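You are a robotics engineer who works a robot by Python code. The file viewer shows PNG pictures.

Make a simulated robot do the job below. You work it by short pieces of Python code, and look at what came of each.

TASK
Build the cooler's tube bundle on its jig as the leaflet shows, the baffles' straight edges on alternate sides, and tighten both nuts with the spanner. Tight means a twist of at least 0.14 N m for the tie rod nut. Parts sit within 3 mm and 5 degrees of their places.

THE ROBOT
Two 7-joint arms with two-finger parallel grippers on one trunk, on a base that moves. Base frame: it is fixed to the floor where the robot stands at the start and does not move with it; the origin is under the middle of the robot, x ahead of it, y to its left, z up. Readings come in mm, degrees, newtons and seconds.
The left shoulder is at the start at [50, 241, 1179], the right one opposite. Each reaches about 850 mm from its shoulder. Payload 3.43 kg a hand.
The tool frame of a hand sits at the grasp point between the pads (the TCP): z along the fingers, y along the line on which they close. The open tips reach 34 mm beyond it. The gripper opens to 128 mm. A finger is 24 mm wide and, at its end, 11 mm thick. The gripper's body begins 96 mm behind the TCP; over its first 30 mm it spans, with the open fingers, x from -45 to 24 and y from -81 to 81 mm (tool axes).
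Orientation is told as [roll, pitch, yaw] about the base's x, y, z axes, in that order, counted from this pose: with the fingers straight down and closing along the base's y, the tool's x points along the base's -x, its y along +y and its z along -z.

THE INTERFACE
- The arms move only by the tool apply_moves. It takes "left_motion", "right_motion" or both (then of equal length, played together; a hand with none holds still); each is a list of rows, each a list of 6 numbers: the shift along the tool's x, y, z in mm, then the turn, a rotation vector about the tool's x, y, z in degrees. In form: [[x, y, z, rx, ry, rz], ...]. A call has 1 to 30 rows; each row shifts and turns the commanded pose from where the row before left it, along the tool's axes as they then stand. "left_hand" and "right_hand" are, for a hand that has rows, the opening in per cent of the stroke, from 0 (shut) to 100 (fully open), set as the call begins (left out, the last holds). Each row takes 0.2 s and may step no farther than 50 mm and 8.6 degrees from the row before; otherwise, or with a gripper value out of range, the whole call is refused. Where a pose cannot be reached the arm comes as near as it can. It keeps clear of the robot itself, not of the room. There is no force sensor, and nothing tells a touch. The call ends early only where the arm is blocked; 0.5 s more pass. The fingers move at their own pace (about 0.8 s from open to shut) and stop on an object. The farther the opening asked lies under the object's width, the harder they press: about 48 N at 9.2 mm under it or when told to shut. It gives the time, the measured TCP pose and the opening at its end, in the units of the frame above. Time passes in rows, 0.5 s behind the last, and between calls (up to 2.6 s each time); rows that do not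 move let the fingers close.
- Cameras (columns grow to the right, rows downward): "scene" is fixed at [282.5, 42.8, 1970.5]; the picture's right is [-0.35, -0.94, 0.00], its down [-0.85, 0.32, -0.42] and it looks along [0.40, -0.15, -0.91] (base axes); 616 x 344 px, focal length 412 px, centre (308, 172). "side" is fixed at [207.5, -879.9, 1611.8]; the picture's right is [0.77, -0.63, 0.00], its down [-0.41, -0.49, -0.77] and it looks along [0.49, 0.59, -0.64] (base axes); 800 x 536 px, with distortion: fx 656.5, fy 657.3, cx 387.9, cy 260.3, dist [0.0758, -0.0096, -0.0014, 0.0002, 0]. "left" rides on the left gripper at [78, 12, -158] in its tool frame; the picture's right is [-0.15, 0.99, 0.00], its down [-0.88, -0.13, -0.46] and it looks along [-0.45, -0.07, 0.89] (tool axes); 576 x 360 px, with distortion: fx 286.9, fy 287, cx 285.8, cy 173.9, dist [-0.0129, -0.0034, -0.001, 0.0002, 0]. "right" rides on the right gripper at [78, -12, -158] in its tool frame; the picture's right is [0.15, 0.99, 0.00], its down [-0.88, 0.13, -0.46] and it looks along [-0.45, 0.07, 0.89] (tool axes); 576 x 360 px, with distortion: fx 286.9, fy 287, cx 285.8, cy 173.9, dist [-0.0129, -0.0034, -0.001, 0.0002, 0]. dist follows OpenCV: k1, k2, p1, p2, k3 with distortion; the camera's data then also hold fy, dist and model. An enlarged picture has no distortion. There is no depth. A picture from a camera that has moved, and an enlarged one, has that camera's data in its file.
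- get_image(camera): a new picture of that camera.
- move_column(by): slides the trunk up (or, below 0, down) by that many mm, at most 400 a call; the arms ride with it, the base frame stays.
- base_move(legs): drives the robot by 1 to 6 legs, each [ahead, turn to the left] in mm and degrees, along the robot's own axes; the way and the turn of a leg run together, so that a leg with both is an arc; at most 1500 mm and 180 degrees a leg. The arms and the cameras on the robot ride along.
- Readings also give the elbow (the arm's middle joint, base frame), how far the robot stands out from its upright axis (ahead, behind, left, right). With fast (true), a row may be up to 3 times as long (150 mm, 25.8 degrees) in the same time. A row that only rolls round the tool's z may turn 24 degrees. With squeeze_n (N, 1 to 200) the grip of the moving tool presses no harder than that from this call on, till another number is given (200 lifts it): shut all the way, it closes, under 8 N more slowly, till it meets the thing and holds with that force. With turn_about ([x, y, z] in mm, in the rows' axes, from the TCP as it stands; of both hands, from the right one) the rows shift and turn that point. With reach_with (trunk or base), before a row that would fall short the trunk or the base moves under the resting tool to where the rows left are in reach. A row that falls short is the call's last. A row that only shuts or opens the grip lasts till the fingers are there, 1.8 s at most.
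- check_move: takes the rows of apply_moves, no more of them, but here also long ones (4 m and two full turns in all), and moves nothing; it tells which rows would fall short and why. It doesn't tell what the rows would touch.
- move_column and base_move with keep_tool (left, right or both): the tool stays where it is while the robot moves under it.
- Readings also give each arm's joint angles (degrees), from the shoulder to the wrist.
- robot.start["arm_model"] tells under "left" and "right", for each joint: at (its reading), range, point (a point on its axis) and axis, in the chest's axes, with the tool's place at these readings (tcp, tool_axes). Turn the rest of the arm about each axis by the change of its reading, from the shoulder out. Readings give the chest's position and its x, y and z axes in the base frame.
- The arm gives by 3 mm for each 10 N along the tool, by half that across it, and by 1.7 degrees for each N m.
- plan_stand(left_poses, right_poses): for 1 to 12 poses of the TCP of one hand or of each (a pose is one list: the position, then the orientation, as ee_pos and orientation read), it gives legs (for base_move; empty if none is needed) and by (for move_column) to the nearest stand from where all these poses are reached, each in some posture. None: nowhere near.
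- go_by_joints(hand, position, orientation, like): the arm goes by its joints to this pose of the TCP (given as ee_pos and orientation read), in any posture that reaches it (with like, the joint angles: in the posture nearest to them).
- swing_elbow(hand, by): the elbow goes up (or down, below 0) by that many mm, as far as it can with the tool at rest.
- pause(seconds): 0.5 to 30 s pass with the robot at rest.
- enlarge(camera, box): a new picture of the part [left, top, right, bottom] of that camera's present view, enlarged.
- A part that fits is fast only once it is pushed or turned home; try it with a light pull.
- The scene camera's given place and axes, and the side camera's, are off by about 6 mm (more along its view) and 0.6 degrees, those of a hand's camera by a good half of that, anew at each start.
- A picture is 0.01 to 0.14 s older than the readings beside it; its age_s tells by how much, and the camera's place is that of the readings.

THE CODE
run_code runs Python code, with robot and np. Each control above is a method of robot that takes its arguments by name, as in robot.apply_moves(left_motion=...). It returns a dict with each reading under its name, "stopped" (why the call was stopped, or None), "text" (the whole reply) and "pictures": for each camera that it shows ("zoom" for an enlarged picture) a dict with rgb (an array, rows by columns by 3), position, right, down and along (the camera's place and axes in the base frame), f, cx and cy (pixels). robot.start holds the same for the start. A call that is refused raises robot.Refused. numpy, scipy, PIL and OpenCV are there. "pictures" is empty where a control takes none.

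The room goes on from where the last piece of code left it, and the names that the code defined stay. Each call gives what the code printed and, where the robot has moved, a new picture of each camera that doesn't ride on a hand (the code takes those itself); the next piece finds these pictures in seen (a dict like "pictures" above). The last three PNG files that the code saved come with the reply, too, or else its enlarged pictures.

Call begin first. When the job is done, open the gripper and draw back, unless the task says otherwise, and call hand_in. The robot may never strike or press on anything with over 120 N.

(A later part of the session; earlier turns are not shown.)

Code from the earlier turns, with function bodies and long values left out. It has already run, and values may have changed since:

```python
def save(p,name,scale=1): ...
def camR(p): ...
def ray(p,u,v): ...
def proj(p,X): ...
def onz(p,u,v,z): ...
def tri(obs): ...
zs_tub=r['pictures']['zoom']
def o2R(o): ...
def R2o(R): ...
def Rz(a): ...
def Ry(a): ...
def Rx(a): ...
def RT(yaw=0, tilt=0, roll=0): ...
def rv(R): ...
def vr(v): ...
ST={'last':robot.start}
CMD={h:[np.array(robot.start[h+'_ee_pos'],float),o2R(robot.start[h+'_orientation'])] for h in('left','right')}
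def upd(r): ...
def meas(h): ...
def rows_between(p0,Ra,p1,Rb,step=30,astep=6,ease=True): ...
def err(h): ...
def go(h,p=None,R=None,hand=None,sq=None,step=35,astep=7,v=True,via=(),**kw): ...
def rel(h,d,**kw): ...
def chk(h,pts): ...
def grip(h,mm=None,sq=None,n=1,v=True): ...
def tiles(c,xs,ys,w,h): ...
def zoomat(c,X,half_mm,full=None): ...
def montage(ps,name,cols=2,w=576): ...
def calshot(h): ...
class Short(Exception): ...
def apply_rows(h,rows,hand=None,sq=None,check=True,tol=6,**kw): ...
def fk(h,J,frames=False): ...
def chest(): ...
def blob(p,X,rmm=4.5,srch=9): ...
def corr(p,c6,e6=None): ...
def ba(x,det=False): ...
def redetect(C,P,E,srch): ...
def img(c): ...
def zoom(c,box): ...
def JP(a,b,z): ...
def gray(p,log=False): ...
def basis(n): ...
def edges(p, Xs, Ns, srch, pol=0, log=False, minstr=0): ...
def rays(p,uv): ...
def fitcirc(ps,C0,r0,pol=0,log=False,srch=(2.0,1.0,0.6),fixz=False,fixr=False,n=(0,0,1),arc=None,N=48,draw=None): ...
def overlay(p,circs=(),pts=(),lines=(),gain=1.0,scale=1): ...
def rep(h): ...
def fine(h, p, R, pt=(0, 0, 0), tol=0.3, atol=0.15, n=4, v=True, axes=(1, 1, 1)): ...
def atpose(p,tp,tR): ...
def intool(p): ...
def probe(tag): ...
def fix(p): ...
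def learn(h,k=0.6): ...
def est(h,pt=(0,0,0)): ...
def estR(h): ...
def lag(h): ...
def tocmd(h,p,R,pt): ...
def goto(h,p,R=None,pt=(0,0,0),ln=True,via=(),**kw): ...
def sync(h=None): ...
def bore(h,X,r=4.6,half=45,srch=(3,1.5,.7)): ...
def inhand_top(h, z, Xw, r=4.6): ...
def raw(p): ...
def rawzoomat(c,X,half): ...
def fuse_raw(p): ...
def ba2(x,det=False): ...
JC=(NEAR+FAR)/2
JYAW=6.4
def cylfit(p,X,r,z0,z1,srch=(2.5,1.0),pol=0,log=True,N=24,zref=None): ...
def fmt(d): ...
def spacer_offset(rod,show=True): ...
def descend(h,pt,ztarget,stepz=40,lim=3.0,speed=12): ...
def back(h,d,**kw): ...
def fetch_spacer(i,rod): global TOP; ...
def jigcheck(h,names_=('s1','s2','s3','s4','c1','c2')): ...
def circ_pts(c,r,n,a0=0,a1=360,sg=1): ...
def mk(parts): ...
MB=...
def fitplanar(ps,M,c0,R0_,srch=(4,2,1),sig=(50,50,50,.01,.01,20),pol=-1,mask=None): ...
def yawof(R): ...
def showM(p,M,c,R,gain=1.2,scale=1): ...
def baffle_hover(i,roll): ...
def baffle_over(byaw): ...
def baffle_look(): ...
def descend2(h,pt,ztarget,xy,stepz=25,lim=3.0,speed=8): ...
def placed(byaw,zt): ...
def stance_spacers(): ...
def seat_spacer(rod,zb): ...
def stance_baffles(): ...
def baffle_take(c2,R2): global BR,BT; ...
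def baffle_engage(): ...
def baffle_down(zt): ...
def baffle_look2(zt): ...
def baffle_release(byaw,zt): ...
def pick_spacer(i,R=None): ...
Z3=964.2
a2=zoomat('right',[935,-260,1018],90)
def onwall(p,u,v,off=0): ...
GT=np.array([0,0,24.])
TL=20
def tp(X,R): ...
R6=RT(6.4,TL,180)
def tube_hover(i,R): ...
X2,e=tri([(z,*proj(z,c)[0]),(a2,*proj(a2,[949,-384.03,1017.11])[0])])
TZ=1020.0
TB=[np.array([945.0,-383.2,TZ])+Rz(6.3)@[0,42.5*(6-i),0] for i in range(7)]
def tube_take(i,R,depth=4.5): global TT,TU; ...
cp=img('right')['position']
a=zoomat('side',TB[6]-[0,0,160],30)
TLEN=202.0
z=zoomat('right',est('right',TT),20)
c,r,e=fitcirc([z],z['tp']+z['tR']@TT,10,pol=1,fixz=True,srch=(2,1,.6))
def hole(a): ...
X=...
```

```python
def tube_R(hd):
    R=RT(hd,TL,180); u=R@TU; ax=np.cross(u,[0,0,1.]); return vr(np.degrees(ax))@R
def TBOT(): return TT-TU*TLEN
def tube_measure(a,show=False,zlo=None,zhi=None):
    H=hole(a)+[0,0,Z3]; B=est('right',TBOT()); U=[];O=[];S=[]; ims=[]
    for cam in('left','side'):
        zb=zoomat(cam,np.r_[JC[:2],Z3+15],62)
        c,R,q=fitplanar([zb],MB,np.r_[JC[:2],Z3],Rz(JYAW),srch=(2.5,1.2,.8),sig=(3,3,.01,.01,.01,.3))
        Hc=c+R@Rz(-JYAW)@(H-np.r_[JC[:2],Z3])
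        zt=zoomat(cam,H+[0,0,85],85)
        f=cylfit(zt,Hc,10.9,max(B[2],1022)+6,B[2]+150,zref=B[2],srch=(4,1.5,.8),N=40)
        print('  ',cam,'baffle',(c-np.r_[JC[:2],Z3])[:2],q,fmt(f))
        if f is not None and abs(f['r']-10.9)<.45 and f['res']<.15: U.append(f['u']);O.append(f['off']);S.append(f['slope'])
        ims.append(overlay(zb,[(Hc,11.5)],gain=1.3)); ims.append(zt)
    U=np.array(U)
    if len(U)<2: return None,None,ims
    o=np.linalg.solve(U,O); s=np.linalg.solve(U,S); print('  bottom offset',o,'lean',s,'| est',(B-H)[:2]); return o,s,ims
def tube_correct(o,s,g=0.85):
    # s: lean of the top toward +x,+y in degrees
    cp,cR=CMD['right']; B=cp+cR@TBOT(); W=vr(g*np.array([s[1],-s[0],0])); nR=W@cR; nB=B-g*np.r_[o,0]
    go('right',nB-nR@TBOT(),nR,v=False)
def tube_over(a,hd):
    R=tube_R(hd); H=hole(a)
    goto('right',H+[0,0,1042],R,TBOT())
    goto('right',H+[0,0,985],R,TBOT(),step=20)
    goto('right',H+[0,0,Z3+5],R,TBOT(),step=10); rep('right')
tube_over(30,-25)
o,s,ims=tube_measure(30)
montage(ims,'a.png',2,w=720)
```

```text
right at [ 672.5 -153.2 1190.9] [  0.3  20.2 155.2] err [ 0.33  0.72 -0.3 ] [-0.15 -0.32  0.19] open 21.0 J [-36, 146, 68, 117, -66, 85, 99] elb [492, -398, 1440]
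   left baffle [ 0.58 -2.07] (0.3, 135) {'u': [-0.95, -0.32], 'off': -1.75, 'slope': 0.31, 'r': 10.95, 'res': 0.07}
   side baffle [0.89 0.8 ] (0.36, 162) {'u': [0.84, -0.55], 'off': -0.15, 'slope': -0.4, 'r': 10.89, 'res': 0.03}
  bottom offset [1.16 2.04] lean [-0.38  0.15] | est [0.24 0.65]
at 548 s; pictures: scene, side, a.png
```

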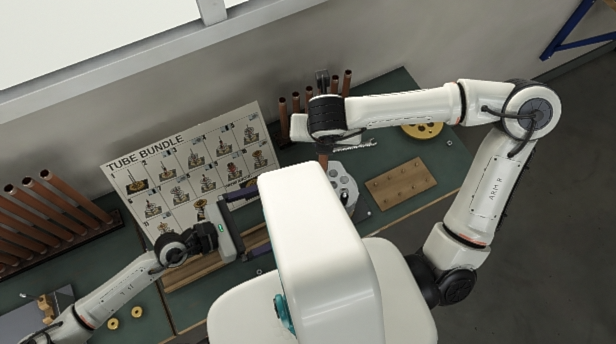

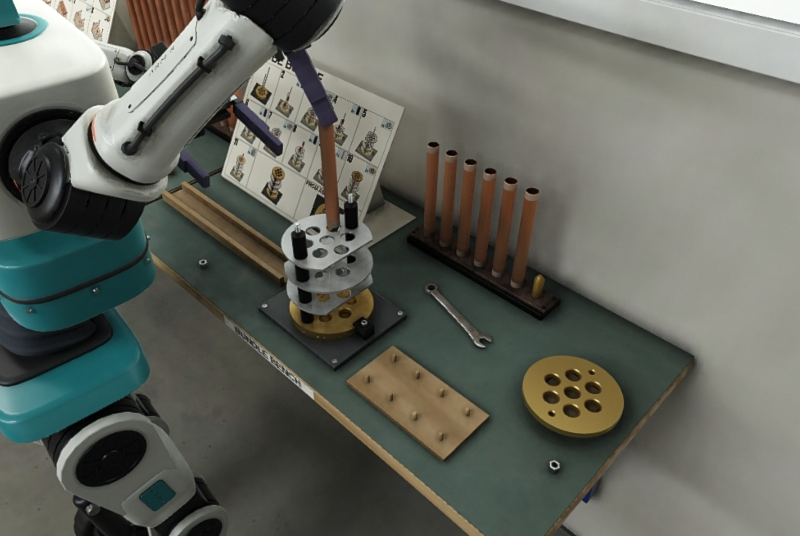

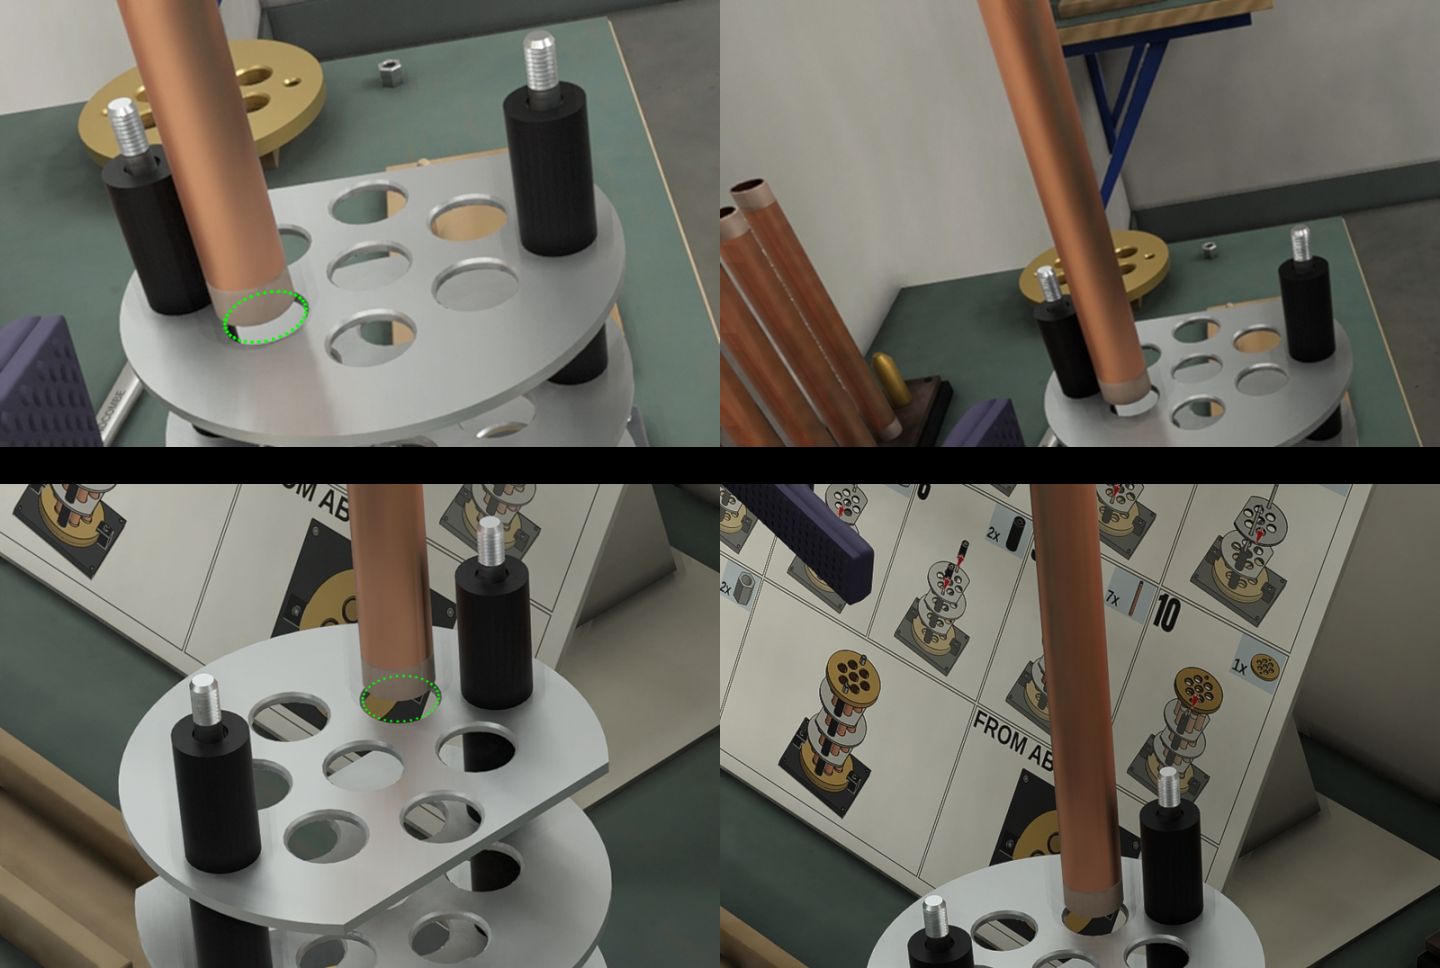

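```python
def tube_align(a,o=None,s=None,n=5):
    for k in range(n):
        if o is None: o,s,ims=tube_measure(a)
        else: ims=[]
        if o is None: return None,None,ims
        if np.linalg.norm(o)<0.55 and np.linalg.norm(s)<0.2: break
        if k<n-1: tube_correct(o,s if np.linalg.norm(s)>.12 else 0*s); o=None
    return o,s,ims
def tube_lower(zs,lim=2.6):
    prev=lag('right')[0][2]; out=[]
    for zt in zs:
        dz=zt-est('right',TBOT())[2]
        if dz>-.3: continue
        rel('right',[0,0,dz],step=8 if dz<-12 else 3,v=False); l,w=lag('right'); out.append((round(zt,1),round(float(l[2]),1)))
        if l[2]-prev>lim or l[2]>4.5: print(out,'JAM?',l,w); return False
        prev=0.5*prev+0.5*l[2]
    print(out,'last lag',l,w); return True
o,s,ims=tube_align(30,o,s)
assert o is not None and np.linalg.norm(o)<.9
learn('right')
ok=tube_lower([965,960,955,925,919,913,880,874,868,834,828,822])
montage([zoomat('side',np.r_[JC[:2],900],110),zoomat('left',np.r_[JC[:2],990],50),zoomat('right',est('right',TT),40)],'a.png',3)
```

```text
left baffle [ 0.79 -1.93] (0.29, 139) {'u': [-0.95, -0.32], 'off': 0.2, 'slope': -0.05, 'r': 10.97, 'res': 0.08}
   side baffle [0.88 0.82] (0.36, 160) {'u': [0.84, -0.55], 'off': -1.43, 'slope': 0.14, 'r': 10.9, 'res': 0.02}
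  bottom offset [-0.72  1.51] lean [ 0.09 -0.11] | est [-0.75 -1.09]
   left baffle [ 0.84 -1.89] (0.29, 137) {'u': [-0.95, -0.32], 'off': 0.37, 'slope': -0.06, 'r': 10.9, 'res': 0.08}
   side baffle [0.82 0.82] (0.36, 159) {'u': [0.84, -0.55], 'off': -0.07, 'slope': 0.12, 'r': 10.92, 'res': 0.03}
  bottom offset [-0.29 -0.32] lean [ 0.09 -0.08] | est [-0.14 -2.38]
[(965, 0.1), (960, 2.7)] JAM? [-1.01  0.09  2.74] [-0.19  0.04  0.02]
at 551 s; pictures: scene, side, a.png
```

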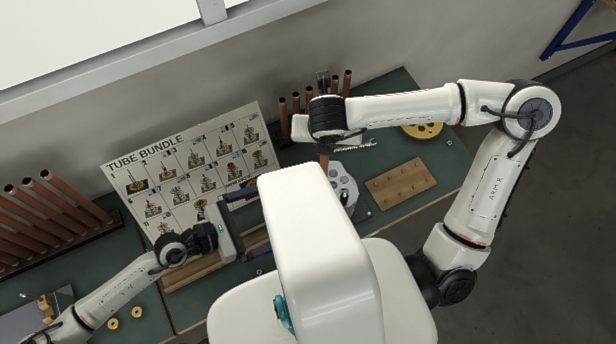

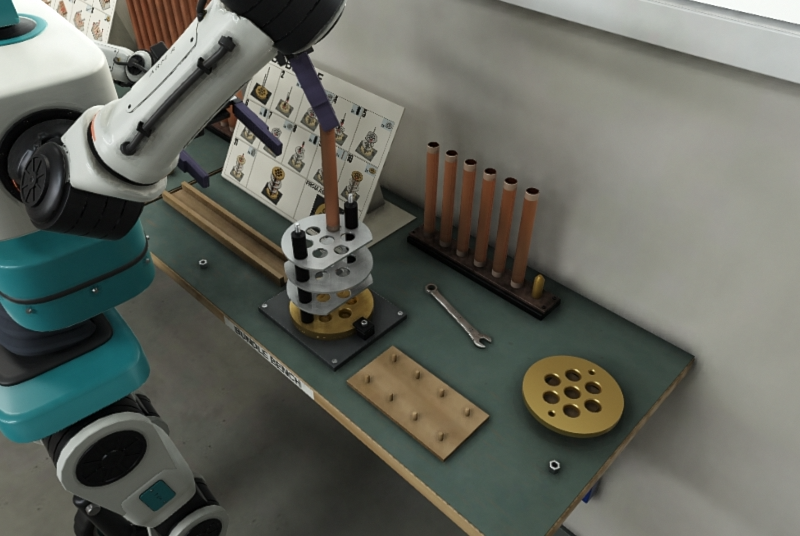

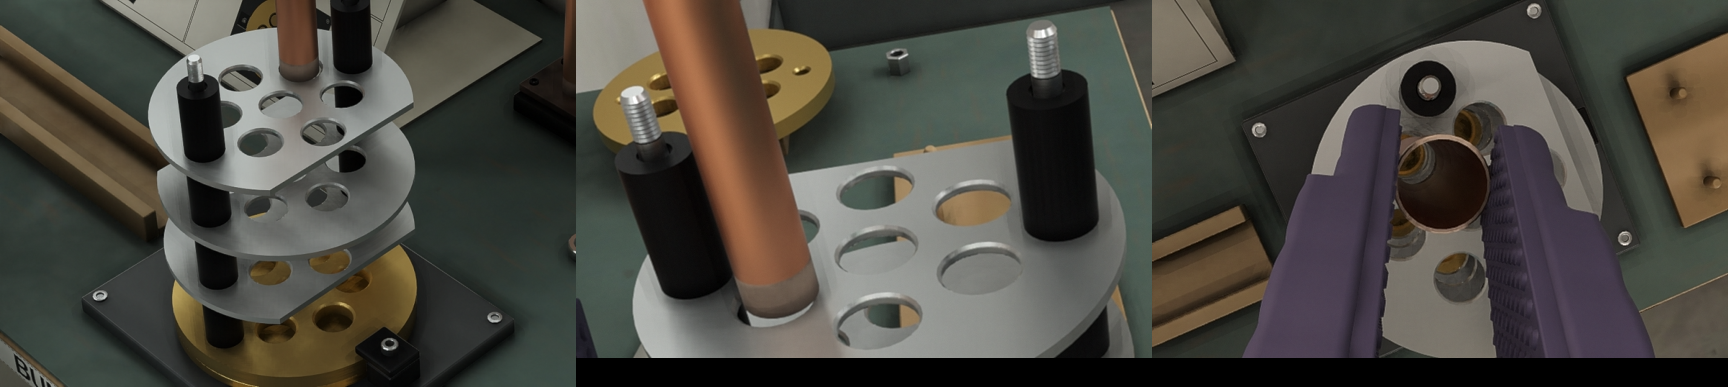

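```python
H=hole(30)+[0,0,Z3]; B=est('right',TBOT()); f=img('right'); B2=f['tp']+f['tR']@TBOT(); print(B,B2,H)
zl=zoomat('left',H+[0,0,5],15); zs=zoomat('side',H+[0,0,5],15)
o,s,_=tube_measure(30)
montage([overlay(zl,[(B2,11)],gain=1.2),overlay(zs,[(B2,11)],gain=1.3)],'a.png',2,w=860)
```

```text
[ 678.43 -159.37  960.  ] [ 677.28 -159.99  962.74] [ 678.66 -157.83  964.2 ]
   left baffle [ 1.4 -2.8] (0.38, 133) {'u': [-0.95, -0.32], 'off': 1.88, 'slope': -0.48, 'r': 10.9, 'res': 0.07}
   side baffle [0.85 0.99] (0.44, 158) {'u': [0.84, -0.55], 'off': -0.67, 'slope': 0.26, 'r': 10.93, 'res': 0.03}
  bottom offset [-1.58 -1.19] lean [0.44 0.2 ] | est [-0.23 -1.54]
at 551 s; pictures: a.png
```

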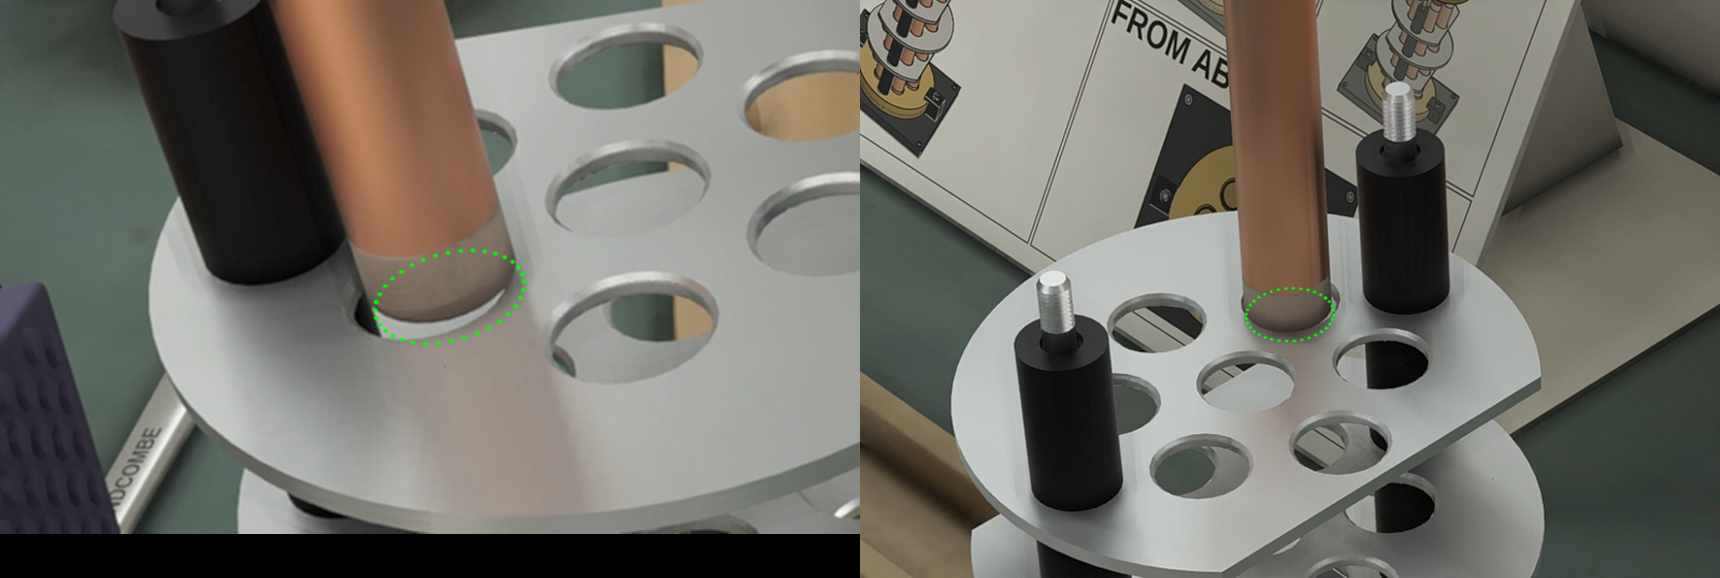

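```python
def tube_correct(o,s,g=0.9):
    cp,cR=CMD['right']; B=cp+cR@TBOT(); W=vr(g*np.array([s[1],-s[0],0])); nR=W@cR; nB=B-g*np.r_[o,0]; p=nB-nR@TBOT()
    go('right',p+[0,0,12],nR,v=False,step=12); go('right',p,nR,v=False,step=4)
TLEN=200.0
rel('right',[0,0,18],step=8,v=False); rel('right',[0,0,-12],step=4,v=False); print(est('right',TBOT()),lag('right'))
z=zoomat('right',est('right',TT),20); c,r,e=fitcirc([z],z['tp']+z['tR']@TT,10,pol=1,fixz=True,srch=(2,1,.6)); print('top in tool',z['tR'].T@(c-z['tp']),r)
o,s,ims=tube_align(30)
f=img('right'); B2=f['tp']+f['tR']@TBOT(); print(B2)
zl=zoomat('left',H+[0,0,5],15); zs=zoomat('side',H+[0,0,5],15)
montage([overlay(zl,[(np.r_[H[:2],B2[2]],11)],gain=1.2),overlay(zs,[(np.r_[H[:2],B2[2]],11)],gain=1.3)],'a.png',2,w=860)
```

```text
[ 678.44 -159.37  968.  ] (array([0.54, 0.41, 0.15]), array([0.03, 0.13, 0.02]))
top in tool [ 0.03 -0.12 21.85] 9.994381992727796
   left baffle [ 1.72 -2.  ] (0.4, 140) {'u': [-0.95, -0.32], 'off': 2.09, 'slope': -0.65, 'r': 10.91, 'res': 0.09}
   side baffle [0.93 0.83] (0.37, 159) {'u': [0.84, -0.55], 'off': -0.96, 'slope': 0.47, 'r': 10.94, 'res': 0.03}
  bottom offset [-1.85 -1.06] lean [0.65 0.12] | est [-0.22 -1.54]
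   left baffle [ 1.81 -2.11] (0.43, 143) {'u': [-0.95, -0.32], 'off': -0.6, 'slope': 0.08, 'r': 10.95, 'res': 0.09}
   side baffle [0.71 0.86] (0.41, 156) {'u': [0.84, -0.55], 'off': 0.21, 'slope': 0.13, 'r': 10.92, 'res': 0.03}
  bottom offset [0.5  0.38] lean [-0.   -0.24] | est [ 1.44 -0.58]
   left baffle [ 1.72 -1.95] (0.42, 146) {'u': [-0.95, -0.32], 'off': 0.72, 'slope': 0.02, 'r': 10.89, 'res': 0.07}
   side baffle [0.72 0.87] (0.4, 158) {'u': [0.84, -0.55], 'off': 0.0, 'slope': 0.16, 'r': 10.94, 'res': 0.04}
  bottom offset [-0.5  -0.78] lean [ 0.05 -0.21] | est [ 0.99 -0.92]
   left baffle [ 1.82 -2.21] (0.37, 138) {'u': [-0.95, -0.32], 'off': 1.48, 'slope': -0.3, 'r': 10.95, 'res': 0.05}
   side baffle [0.9 0.8] (0.35, 158) {'u': [0.84, -0.55], 'off': -1.34, 'slope': -0.02, 'r': 10.91, 'res': 0.03}
  bottom offset [-1.58  0.05] lean [0.2  0.34] | est [ 1.44 -0.22]
   left baffle [ 1.92 -2.04] (0.4, 140) {'u': [-0.95, -0.32], 'off': -1.99, 'slope': 0.36, 'r': 10.93, 'res': 0.07}
   side baffle [0.76 0.85] (0.37, 155) {'u': [0.84, -0.55], 'off': 0.86, 'slope': -0.27, 'r': 10.91, 'res': 0.04}
  bottom offset [1.74 1.08] lean [-0.36 -0.07] | est [ 2.86 -0.26]
[ 680.56 -157.16  967.21]
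at 564 s; pictures: scene, side, a.png
```

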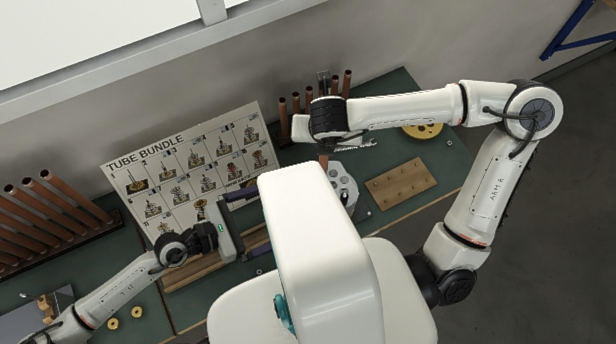

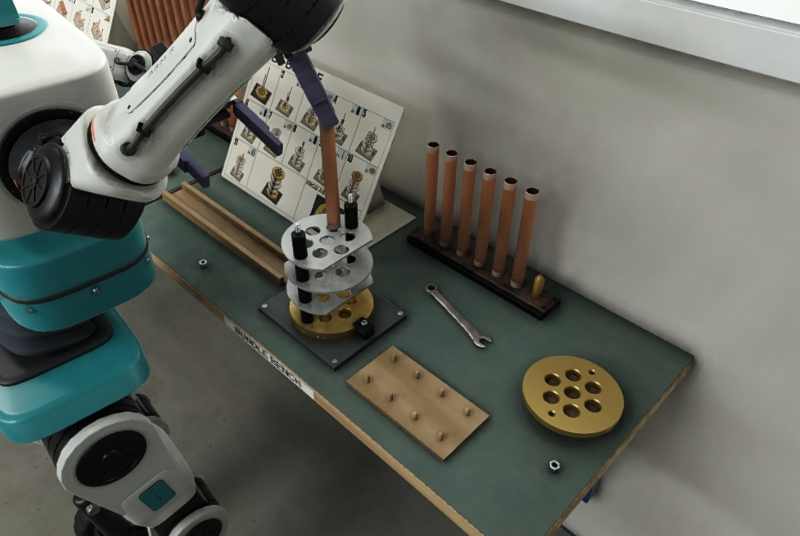

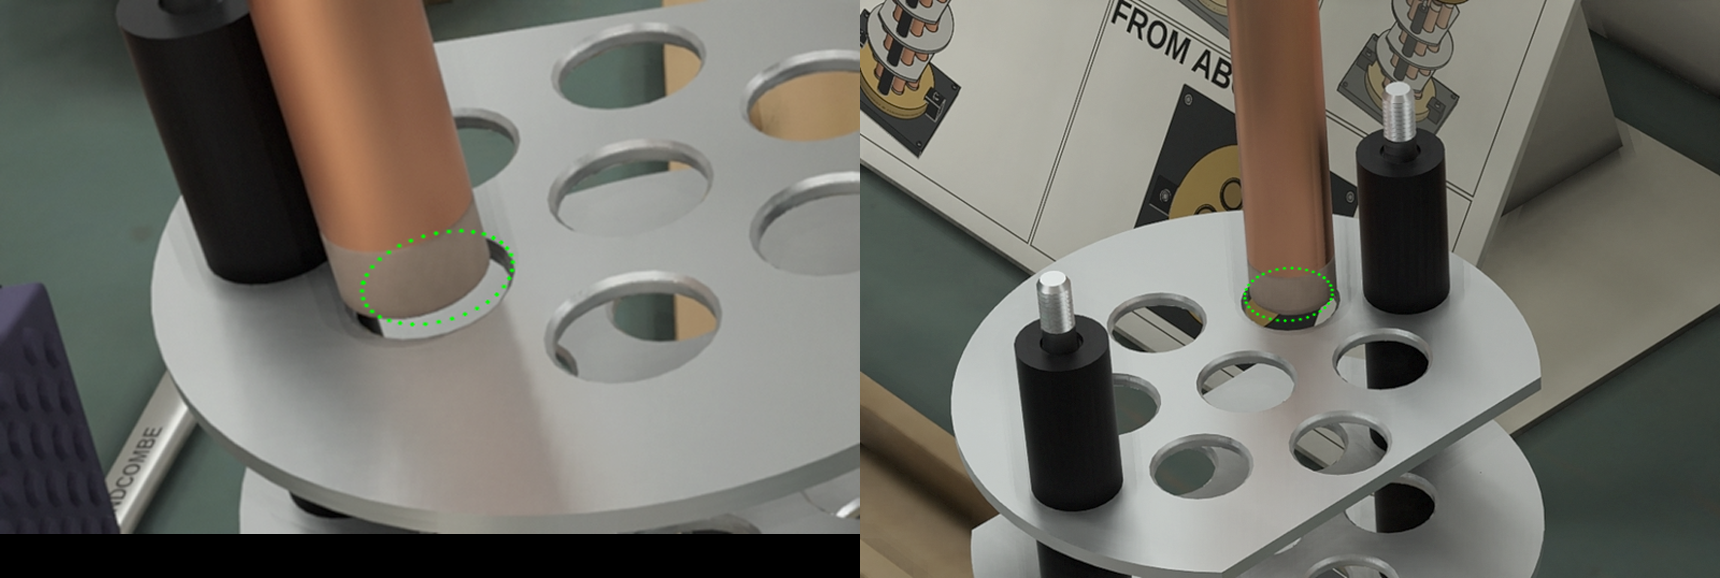

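```python
import io,contextlib
def quiet(f,*a,**k):
    with contextlib.redirect_stdout(io.StringIO()): return f(*a,**k)
def tm(a,tag=''):
    o,s,ims=quiet(tube_measure,a); print(tag,'offset',o,'lean',s,ST['right_joint angles']); return o,s
for k in range(2):
    upd(robot.pause(seconds=1)); o,s=tm(30,'rest')
for k in range(4):
    rel('right',[-.6*o[0],-.6*o[1],-0.5],v=False); o,s=tm(30,'corr'); 
    upd(robot.pause(seconds=.5)); o,s=tm(30,'  rest')
montage([zoomat('left',H+[0,0,5],15)],'a.png',1,w=500)
```

```text
rest offset [1.68 1.3 ] lean [-0.35 -0.09] [-35.3, 145.6, 67.1, 118.4, -66.5, 84.4, 99.2]
rest offset [1.62 1.24] lean [-0.36 -0.09] [-35.3, 145.6, 67.1, 118.4, -66.5, 84.4, 99.2]
corr offset [0.24 0.01] lean [-0.36 -0.05] [-35.2, 145.3, 67.1, 118.8, -66.5, 84.3, 99.3]
  rest offset [0.53 0.03] lean [-0.38 -0.07] [-35.2, 145.3, 67.0, 118.8, -66.6, 84.3, 99.3]
corr offset [ 0.47 -0.03] lean [-0.36 -0.06] [-35.2, 145.3, 67.0, 118.8, -66.6, 84.3, 99.3]
  rest offset [ 0.43 -0.08] lean [-0.36 -0.07] [-35.2, 145.3, 67.0, 118.8, -66.6, 84.3, 99.3]
corr offset [ 0.27 -1.1 ] lean [-0.35 -0.06] [-35.2, 145.1, 67.0, 119.0, -66.6, 84.3, 99.3]
  rest offset [-0.66 -0.92] lean [-0.3   0.06] [-35.1, 145.1, 67.0, 119.1, -66.6, 84.2, 99.5]
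corr offset [ 0.84 -0.23] lean [-0.36 -0.03] [-35.3, 145.4, 66.9, 118.8, -66.7, 84.1, 99.3]
  rest offset [ 0.87 -0.28] lean [-0.33  0.  ] [-35.3, 145.3, 66.8, 118.9, -66.7, 84.1, 99.4]
at 570 s; pictures: scene, side, a.png
```

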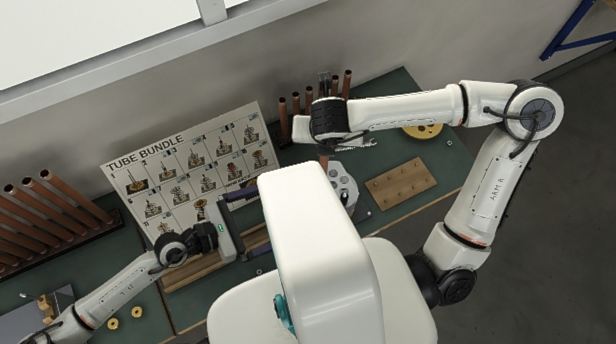

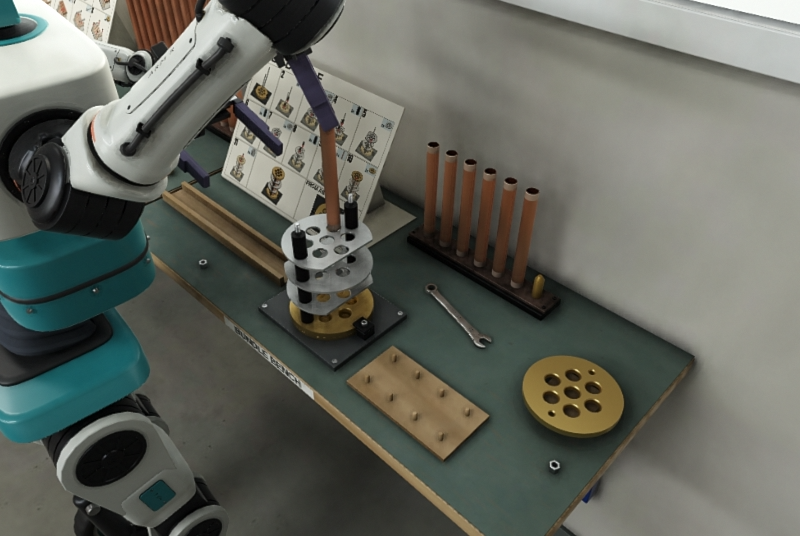

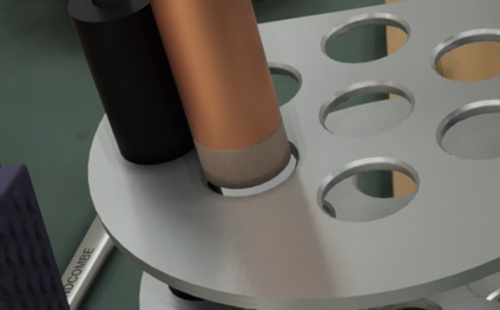

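```python
def tube_creep(a,zend,n=12,dz=1.6):
    l0=lag('right')[0][2]
    for k in range(n):
        o,s,_=quiet(tube_measure,a); l=lag('right')[0][2]; zb=est('right',TBOT())[2]
        print('  z %.1f lag %.1f'%(zb,l),'off',o,'lean',s)
        if o is None: return None,None
        if zb<=zend and l<l0+2.2: return o,s
        d=-dz if np.linalg.norm(o)<1.1 or zb>Z3+3.5 else (0 if l<l0+2 else 1.5)
        if zb<=zend or l>l0+3.2: d=min(d,0)*0+ (1.5 if np.linalg.norm(o)>.9 else 0)
        rel('right',[-.6*o[0],-.6*o[1],d],v=False)
    return None,None
o,s=tube_creep(30,Z3-6)
montage([zoomat('left',H+[0,0,5],15),zoomat('side',H+[0,0,5],15)],'a.png',2,w=600)
```

```text
z 966.0 lag -1.4 off [ 0.86 -0.3 ] lean [-0.34 -0.  ]
  z 964.4 lag 0.1 off [ 0.9  -0.03] lean [-0.33 -0.05]
  z 962.8 lag -0.6 off [0.09 0.18] lean [-0.37 -0.02]
  z 961.2 lag -0.6 off [-0.37  0.47] lean [-0.43 -0.13]
  z 959.6 lag 0.9 off [-0.44  0.44] lean [-0.45 -0.16]
  z 958.0 lag -0.3 off [-0.07  0.13] lean [-0.39  0.07]
at 572 s; pictures: scene, side, a.png
```

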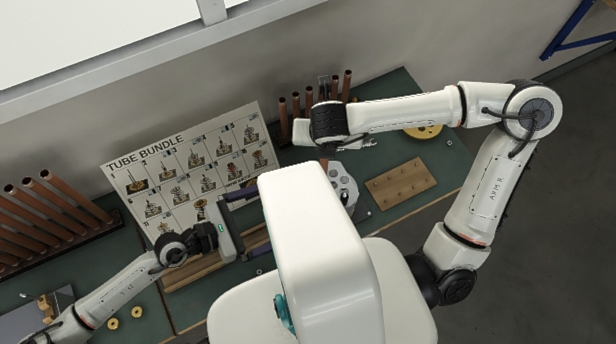

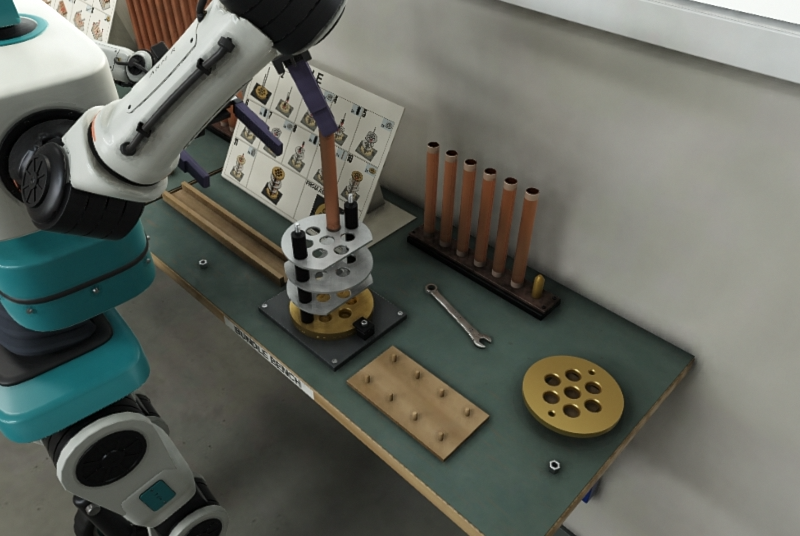

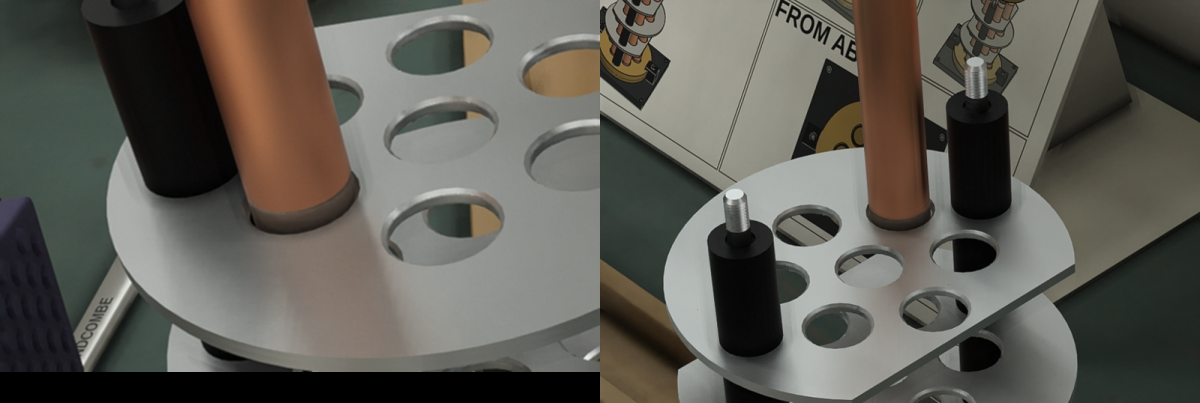

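```python
def tube_measure(a):
    H=hole(a)+[0,0,Z3]; B=est('right',TBOT()); U=[];O=[];S=[]; ims=[]
    z0=max(B[2]+16,1026); z1=B[2]+172
    for cam in('left','side'):
        zb=zoomat(cam,np.r_[JC[:2],Z3+15],62)
        c,R,q=fitplanar([zb],MB,np.r_[JC[:2],Z3],Rz(JYAW),srch=(2.5,1.2,.8),sig=(3,3,.01,.01,.01,.3))
        Hc=c+R@Rz(-JYAW)@(H-np.r_[JC[:2],Z3])
        zt=zoomat(cam,np.r_[H[:2],(z0+z1)/2],max(40,(z1-z0)*.55))
        f=cylfit(zt,Hc,10.9,z0,z1,zref=B[2],srch=(4,1.5,.8),N=40)
        print('  ',cam,'baffle',(c-np.r_[JC[:2],Z3])[:2],q,fmt(f))
        if f is not None and abs(f['r']-10.9)<.45 and f['res']<.15: U.append(f['u']);O.append(f['off']);S.append(f['slope'])
        ims.append(overlay(zb,[(Hc,11.5)],gain=1.3)); ims.append(zt)
    U=np.array(U)
    if len(U)<2: return None,None,ims
    o=np.linalg.solve(U,O); s=np.linalg.solve(U,S); print('  bottom offset',o,'lean',s,'| est',(B-H)[:2]); return o,s,ims
def tube_straighten(o,s,g=0.8,dz=0):
    cp,cR=CMD['right']; B=cp+cR@TBOT(); nR=vr(g*np.array([s[1],-s[0],0]))@cR; nB=B-0.6*np.r_[o,0]+[0,0,dz]
    go('right',nB-nR@TBOT(),nR,v=False,step=7)
def wiggle(r=1.5,n=8,dz=0):
    cp,cR=CMD['right']; pts=[np.array([r*np.cos(t),r*np.sin(t),dz*t/(2*np.pi)]) for t in np.linspace(0,2*np.pi,n+1)]+[np.array([0,0,dz])]
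    rows=[]; prev=np.zeros(3)
    for q in pts: rows.append([float(x) for x in cR.T@(q-prev)]+[0,0,0]); prev=q
    apply_rows('right',rows,check=False)
tube_straighten(o,s,dz=-32); o,s,_=tube_measure(30)
tube_straighten(o,s,dz=-3); o,s,_=tube_measure(30)
learn('right')
ok=tube_lower([919,915,911,879,874,870,866,834,829,825,821]); print(ok)
montage([zoomat('side',np.r_[JC[:2],900],110),zoomat('left',np.r_[JC[:2],1000],50),zoomat('right',est('right',TT),40)],'a.png',3)
```

```text
left baffle [ 1.44 -2.28] (0.42, 148) {'u': [-0.95, -0.32], 'off': 0.01, 'slope': -0.07, 'r': 10.93, 'res': 0.03}
   side baffle [0.44 0.4 ] (0.36, 162) {'u': [0.84, -0.55], 'off': 0.63, 'slope': -0.01, 'r': 10.95, 'res': 0.03}
  bottom offset [ 0.25 -0.77] lean [0.05 0.09] | est [ 1.13 -0.97]
   left baffle [ 1.51 -2.5 ] (0.42, 148) {'u': [-0.95, -0.32], 'off': -0.04, 'slope': 0.03, 'r': 10.93, 'res': 0.04}
   side baffle [0.43 0.34] (0.37, 164) {'u': [0.84, -0.55], 'off': 0.42, 'slope': 0.12, 'r': 10.94, 'res': 0.03}
  bottom offset [ 0.19 -0.47] lean [ 0.02 -0.18] | est [ 0.98 -0.5 ]
[(919, 0.1), (915, -1.0), (911, 0.2), (879, -0.6), (874, -1.7), (870, -0.9), (866, -0.6), (834, -0.0), (829, -1.1), (825, -0.5), (821, 0.1)] last lag [0.36 0.97 0.15] [-0.19  0.15 -0.03]
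True
at 586 s; pictures: scene, side, a.png
```

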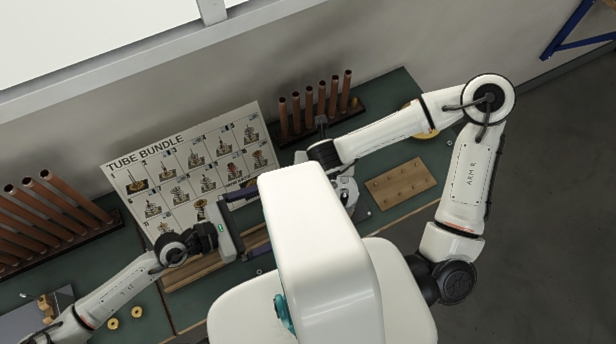

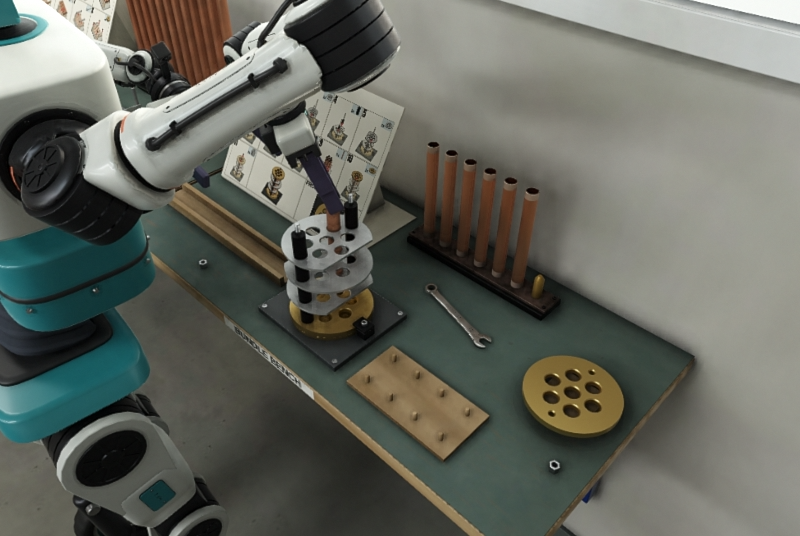

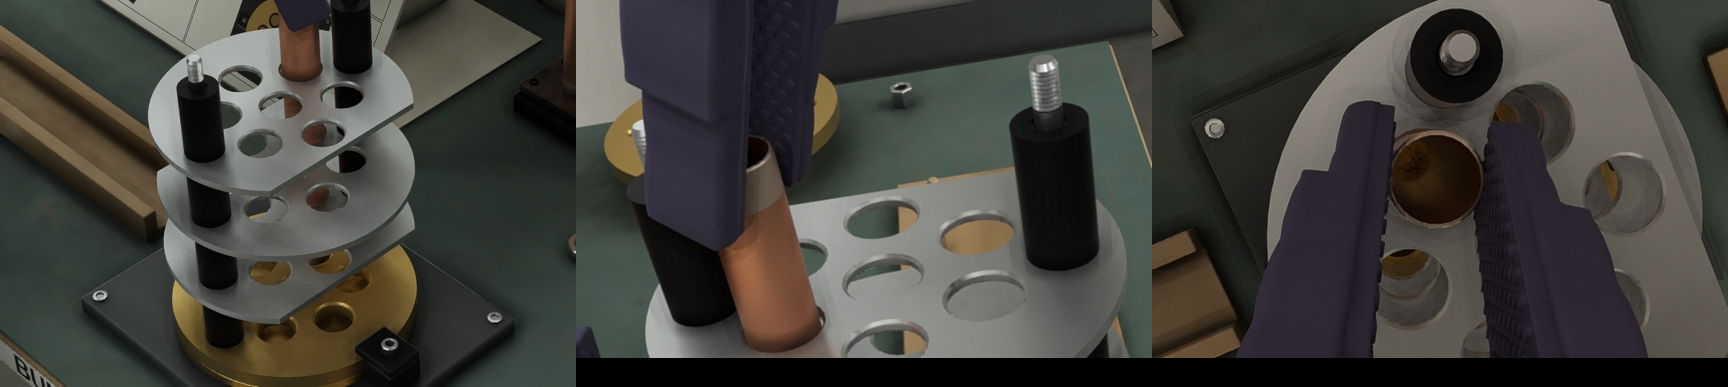

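```python
def tube_top_z(a,z0=1018):
    X=hole(a)+[0,0,z0]; zl=zoomat('left',X,30); zs=zoomat('side',X,30); zr=zoomat('right',X,25)
    c,r,e=fitcirc([zr],X,10,pol=1,fixz=True,srch=(3,1.5,.8))
    c2,r2,e2=fitcirc([zl,zs,zr],c,10,pol=1,fixr=True,srch=(4,2,1,.6)); print('tube top',Rz(-JYAW)@(c2-hole(a)),round(e2,2)); return c2,[overlay(p,[(c2,10)]) for p in(zl,zs,zr)]
for zt in (819,817,815):
    rel('right',[0,0,zt-est('right',TBOT())[2]],v=False); l=lag('right')[0]
    zs=zoomat('side',hole(30)+[0,0,1000],20); print(zt,l)
    if l[2]>2.6: break
grip('right',27); rel('right',[0,0,30],step=8,v=False); learn('right')
c2,ims=tube_top_z(30); montage(ims,'a.png',3)
```

```text
819 [1.13 0.73 0.88]
817 [1.01 0.73 0.56]
815 [1.27 0.   2.38]
right opening 26.9
tube top [  -0.9    -0.61 1017.87] 0.12
at 591 s; pictures: scene, side, a.png
```

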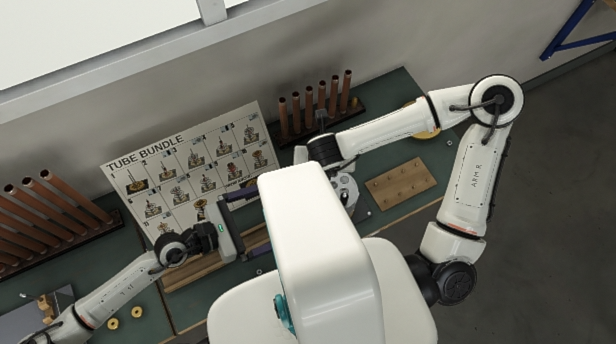

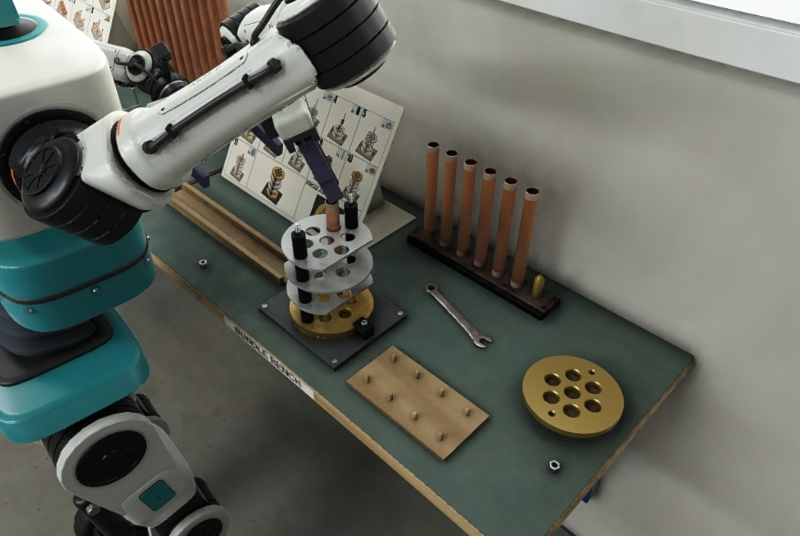

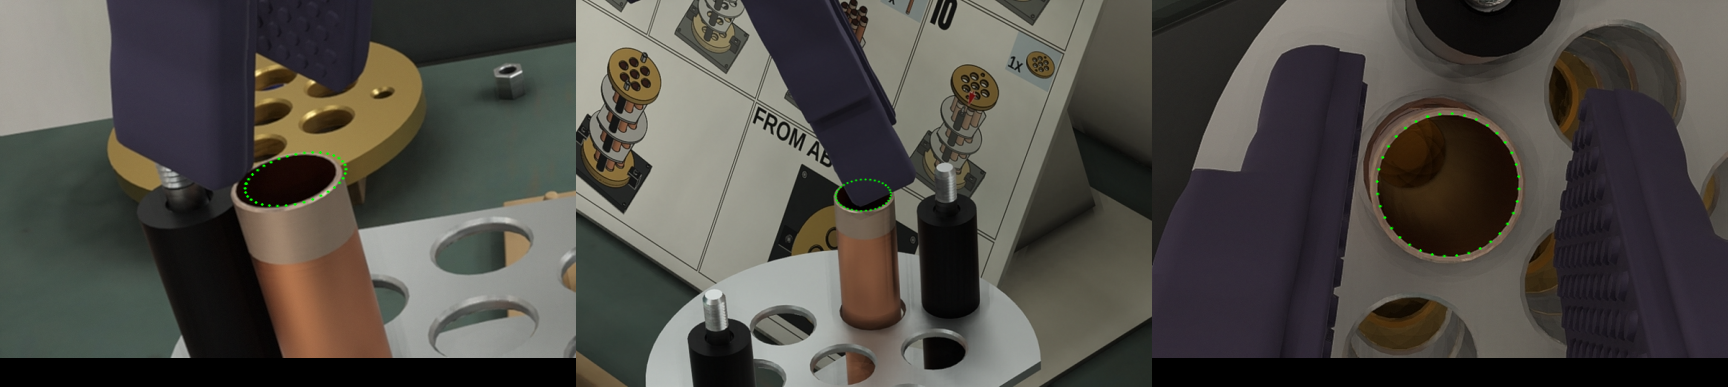

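```python
TL=25
def fetch_tube(i,hd=6.4,depth=4.0):
    R=RT(hd,TL,180); p=est('right',GT)
    goto('right',[800,TB[i][1]*.5-130,1100],R,GT,via=[(np.r_[p[:2],1090],estR('right'))],hand=32/1.28)
    z,c,r,d=tube_hover(i,R)
    ims=tube_take(i,R,depth)
    rel('right',[0,0,26],step=8,v=False); a=zoomat('side',TB[i]-[0,0,160],30)
    rel('right',[-20,-2,3],step=8,v=False)
    goto('right',[790,-290,1245],R,TT,via=[(TB[i]+[-90,-10,100],None)])
    z=zoomat('right',est('right',TT),20); c,r,e=fitcirc([z],z['tp']+z['tR']@TT,10,pol=1,fixz=True,srch=(2,1,.6)); T2=z['tR'].T@(c-z['tp']); print('after carry',T2,round(r,2))
    assert np.linalg.norm(T2-TT)<.8 and abs(r-10)<.2
    return [ims[0],a]
def tube_enter(a,hd):
    R=tube_R(hd); H=hole(a)
    goto('right',H+[0,0,1042],R,TBOT())
    o,s,ims=quiet(tube_measure,a); print('high',o,s)
    if o is not None:
        assert np.linalg.norm(o)<6
        tube_straighten(o*1.4,s)
    rel('right',[0,0,Z3+14-est('right',TBOT())[2]],step=12,v=False); print('lag',*lag('right')); rep('right')
    for k in range(2):
        o,s,ims=quiet(tube_measure,a); print('low',o,s)
        if o is None: return None,None,ims
        tube_straighten(o*1.2,s*(np.linalg.norm(s)>.25),dz=-5)
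    learn('right',0.5)
    o,s=tube_creep(a,Z3-6)
    return o,s,ims
ims=fetch_tube(5)
o,s,im2=tube_enter(210,-53.6)
montage(ims+im2[::2]+[zoomat('left',hole(210)+[0,0,Z3+5],25),zoomat('side',hole(210)+[0,0,Z3+5],25)],'a.png',3)
```

```text
top [ 939.61 -340.76 1020.  ] 10.0 0.01 rel [ -3.15   0.89 -20.82]
 top [ 939.61 -340.76 1020.  ] 10.0 0.01 rel [ -3.15   0.88 -20.82]
 top [ 941.04 -340.87 1020.  ] 9.94 0.02 rel [  1.33   0.34 -20.09]
 top [ 941.94 -340.68 1020.  ] 9.95 0.01 rel [  0.94  -0.07 -20.44]
 lag [-1.18  0.08  0.32]
right opening 21.1
 top in tool [ 2.85 -0.15 21.35] 9.98
 lag [-0.58  0.49 -0.03]
after carry [ 2.79 -0.15 21.32] 10.0
high [2.62 0.38] [0.1  0.52]
lag [-1.1   1.94 -1.14] [ 0.15 -0.09  0.05]
right at [ 614.8 -188.5 1195.8] [ -0.6  24.8 126.5] err [-0.02  1.59 -0.2 ] [ 0.12 -0.26  0.32] open 21.1 J [-33, 145, 71, 125, -62, 97, 132] elb [481, -401, 1445]
low [-2.45  1.39] [ 0.03 -0.01]
low [-1.03 -1.35] [-0.05 -0.13]
  z 967.9 lag -0.3 off [ 0.38 -0.38] lean [-0.15 -0.23]
  z 966.3 lag 0.6 off [0.72 0.93] lean [-0.15 -0.29]
  z 966.3 lag 0.5 off [-0.19  0.26] lean [-0.14 -0.28]
  z 964.7 lag -0.7 off [0.41 0.48] lean [-0.16 -0.33]
  z 963.1 lag -0.6 off [-0.02  0.14] lean [-0.06 -0.16]
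  z 961.5 lag 0.2 off [-0.27  0.17] lean [-0.16 -0.21]
  z 959.9 lag 0.2 off [ 0.19 -0.45] lean [-0.06 -0.18]
  z 958.3 lag 1.5 off [ 0.44 -0.41] lean [-0.08 -0.25]
  z 956.7 lag 0.5 off [ 0.42 -0.47] lean [-0.02 -0.12]
at 620 s; pictures: scene, side, a.png
```

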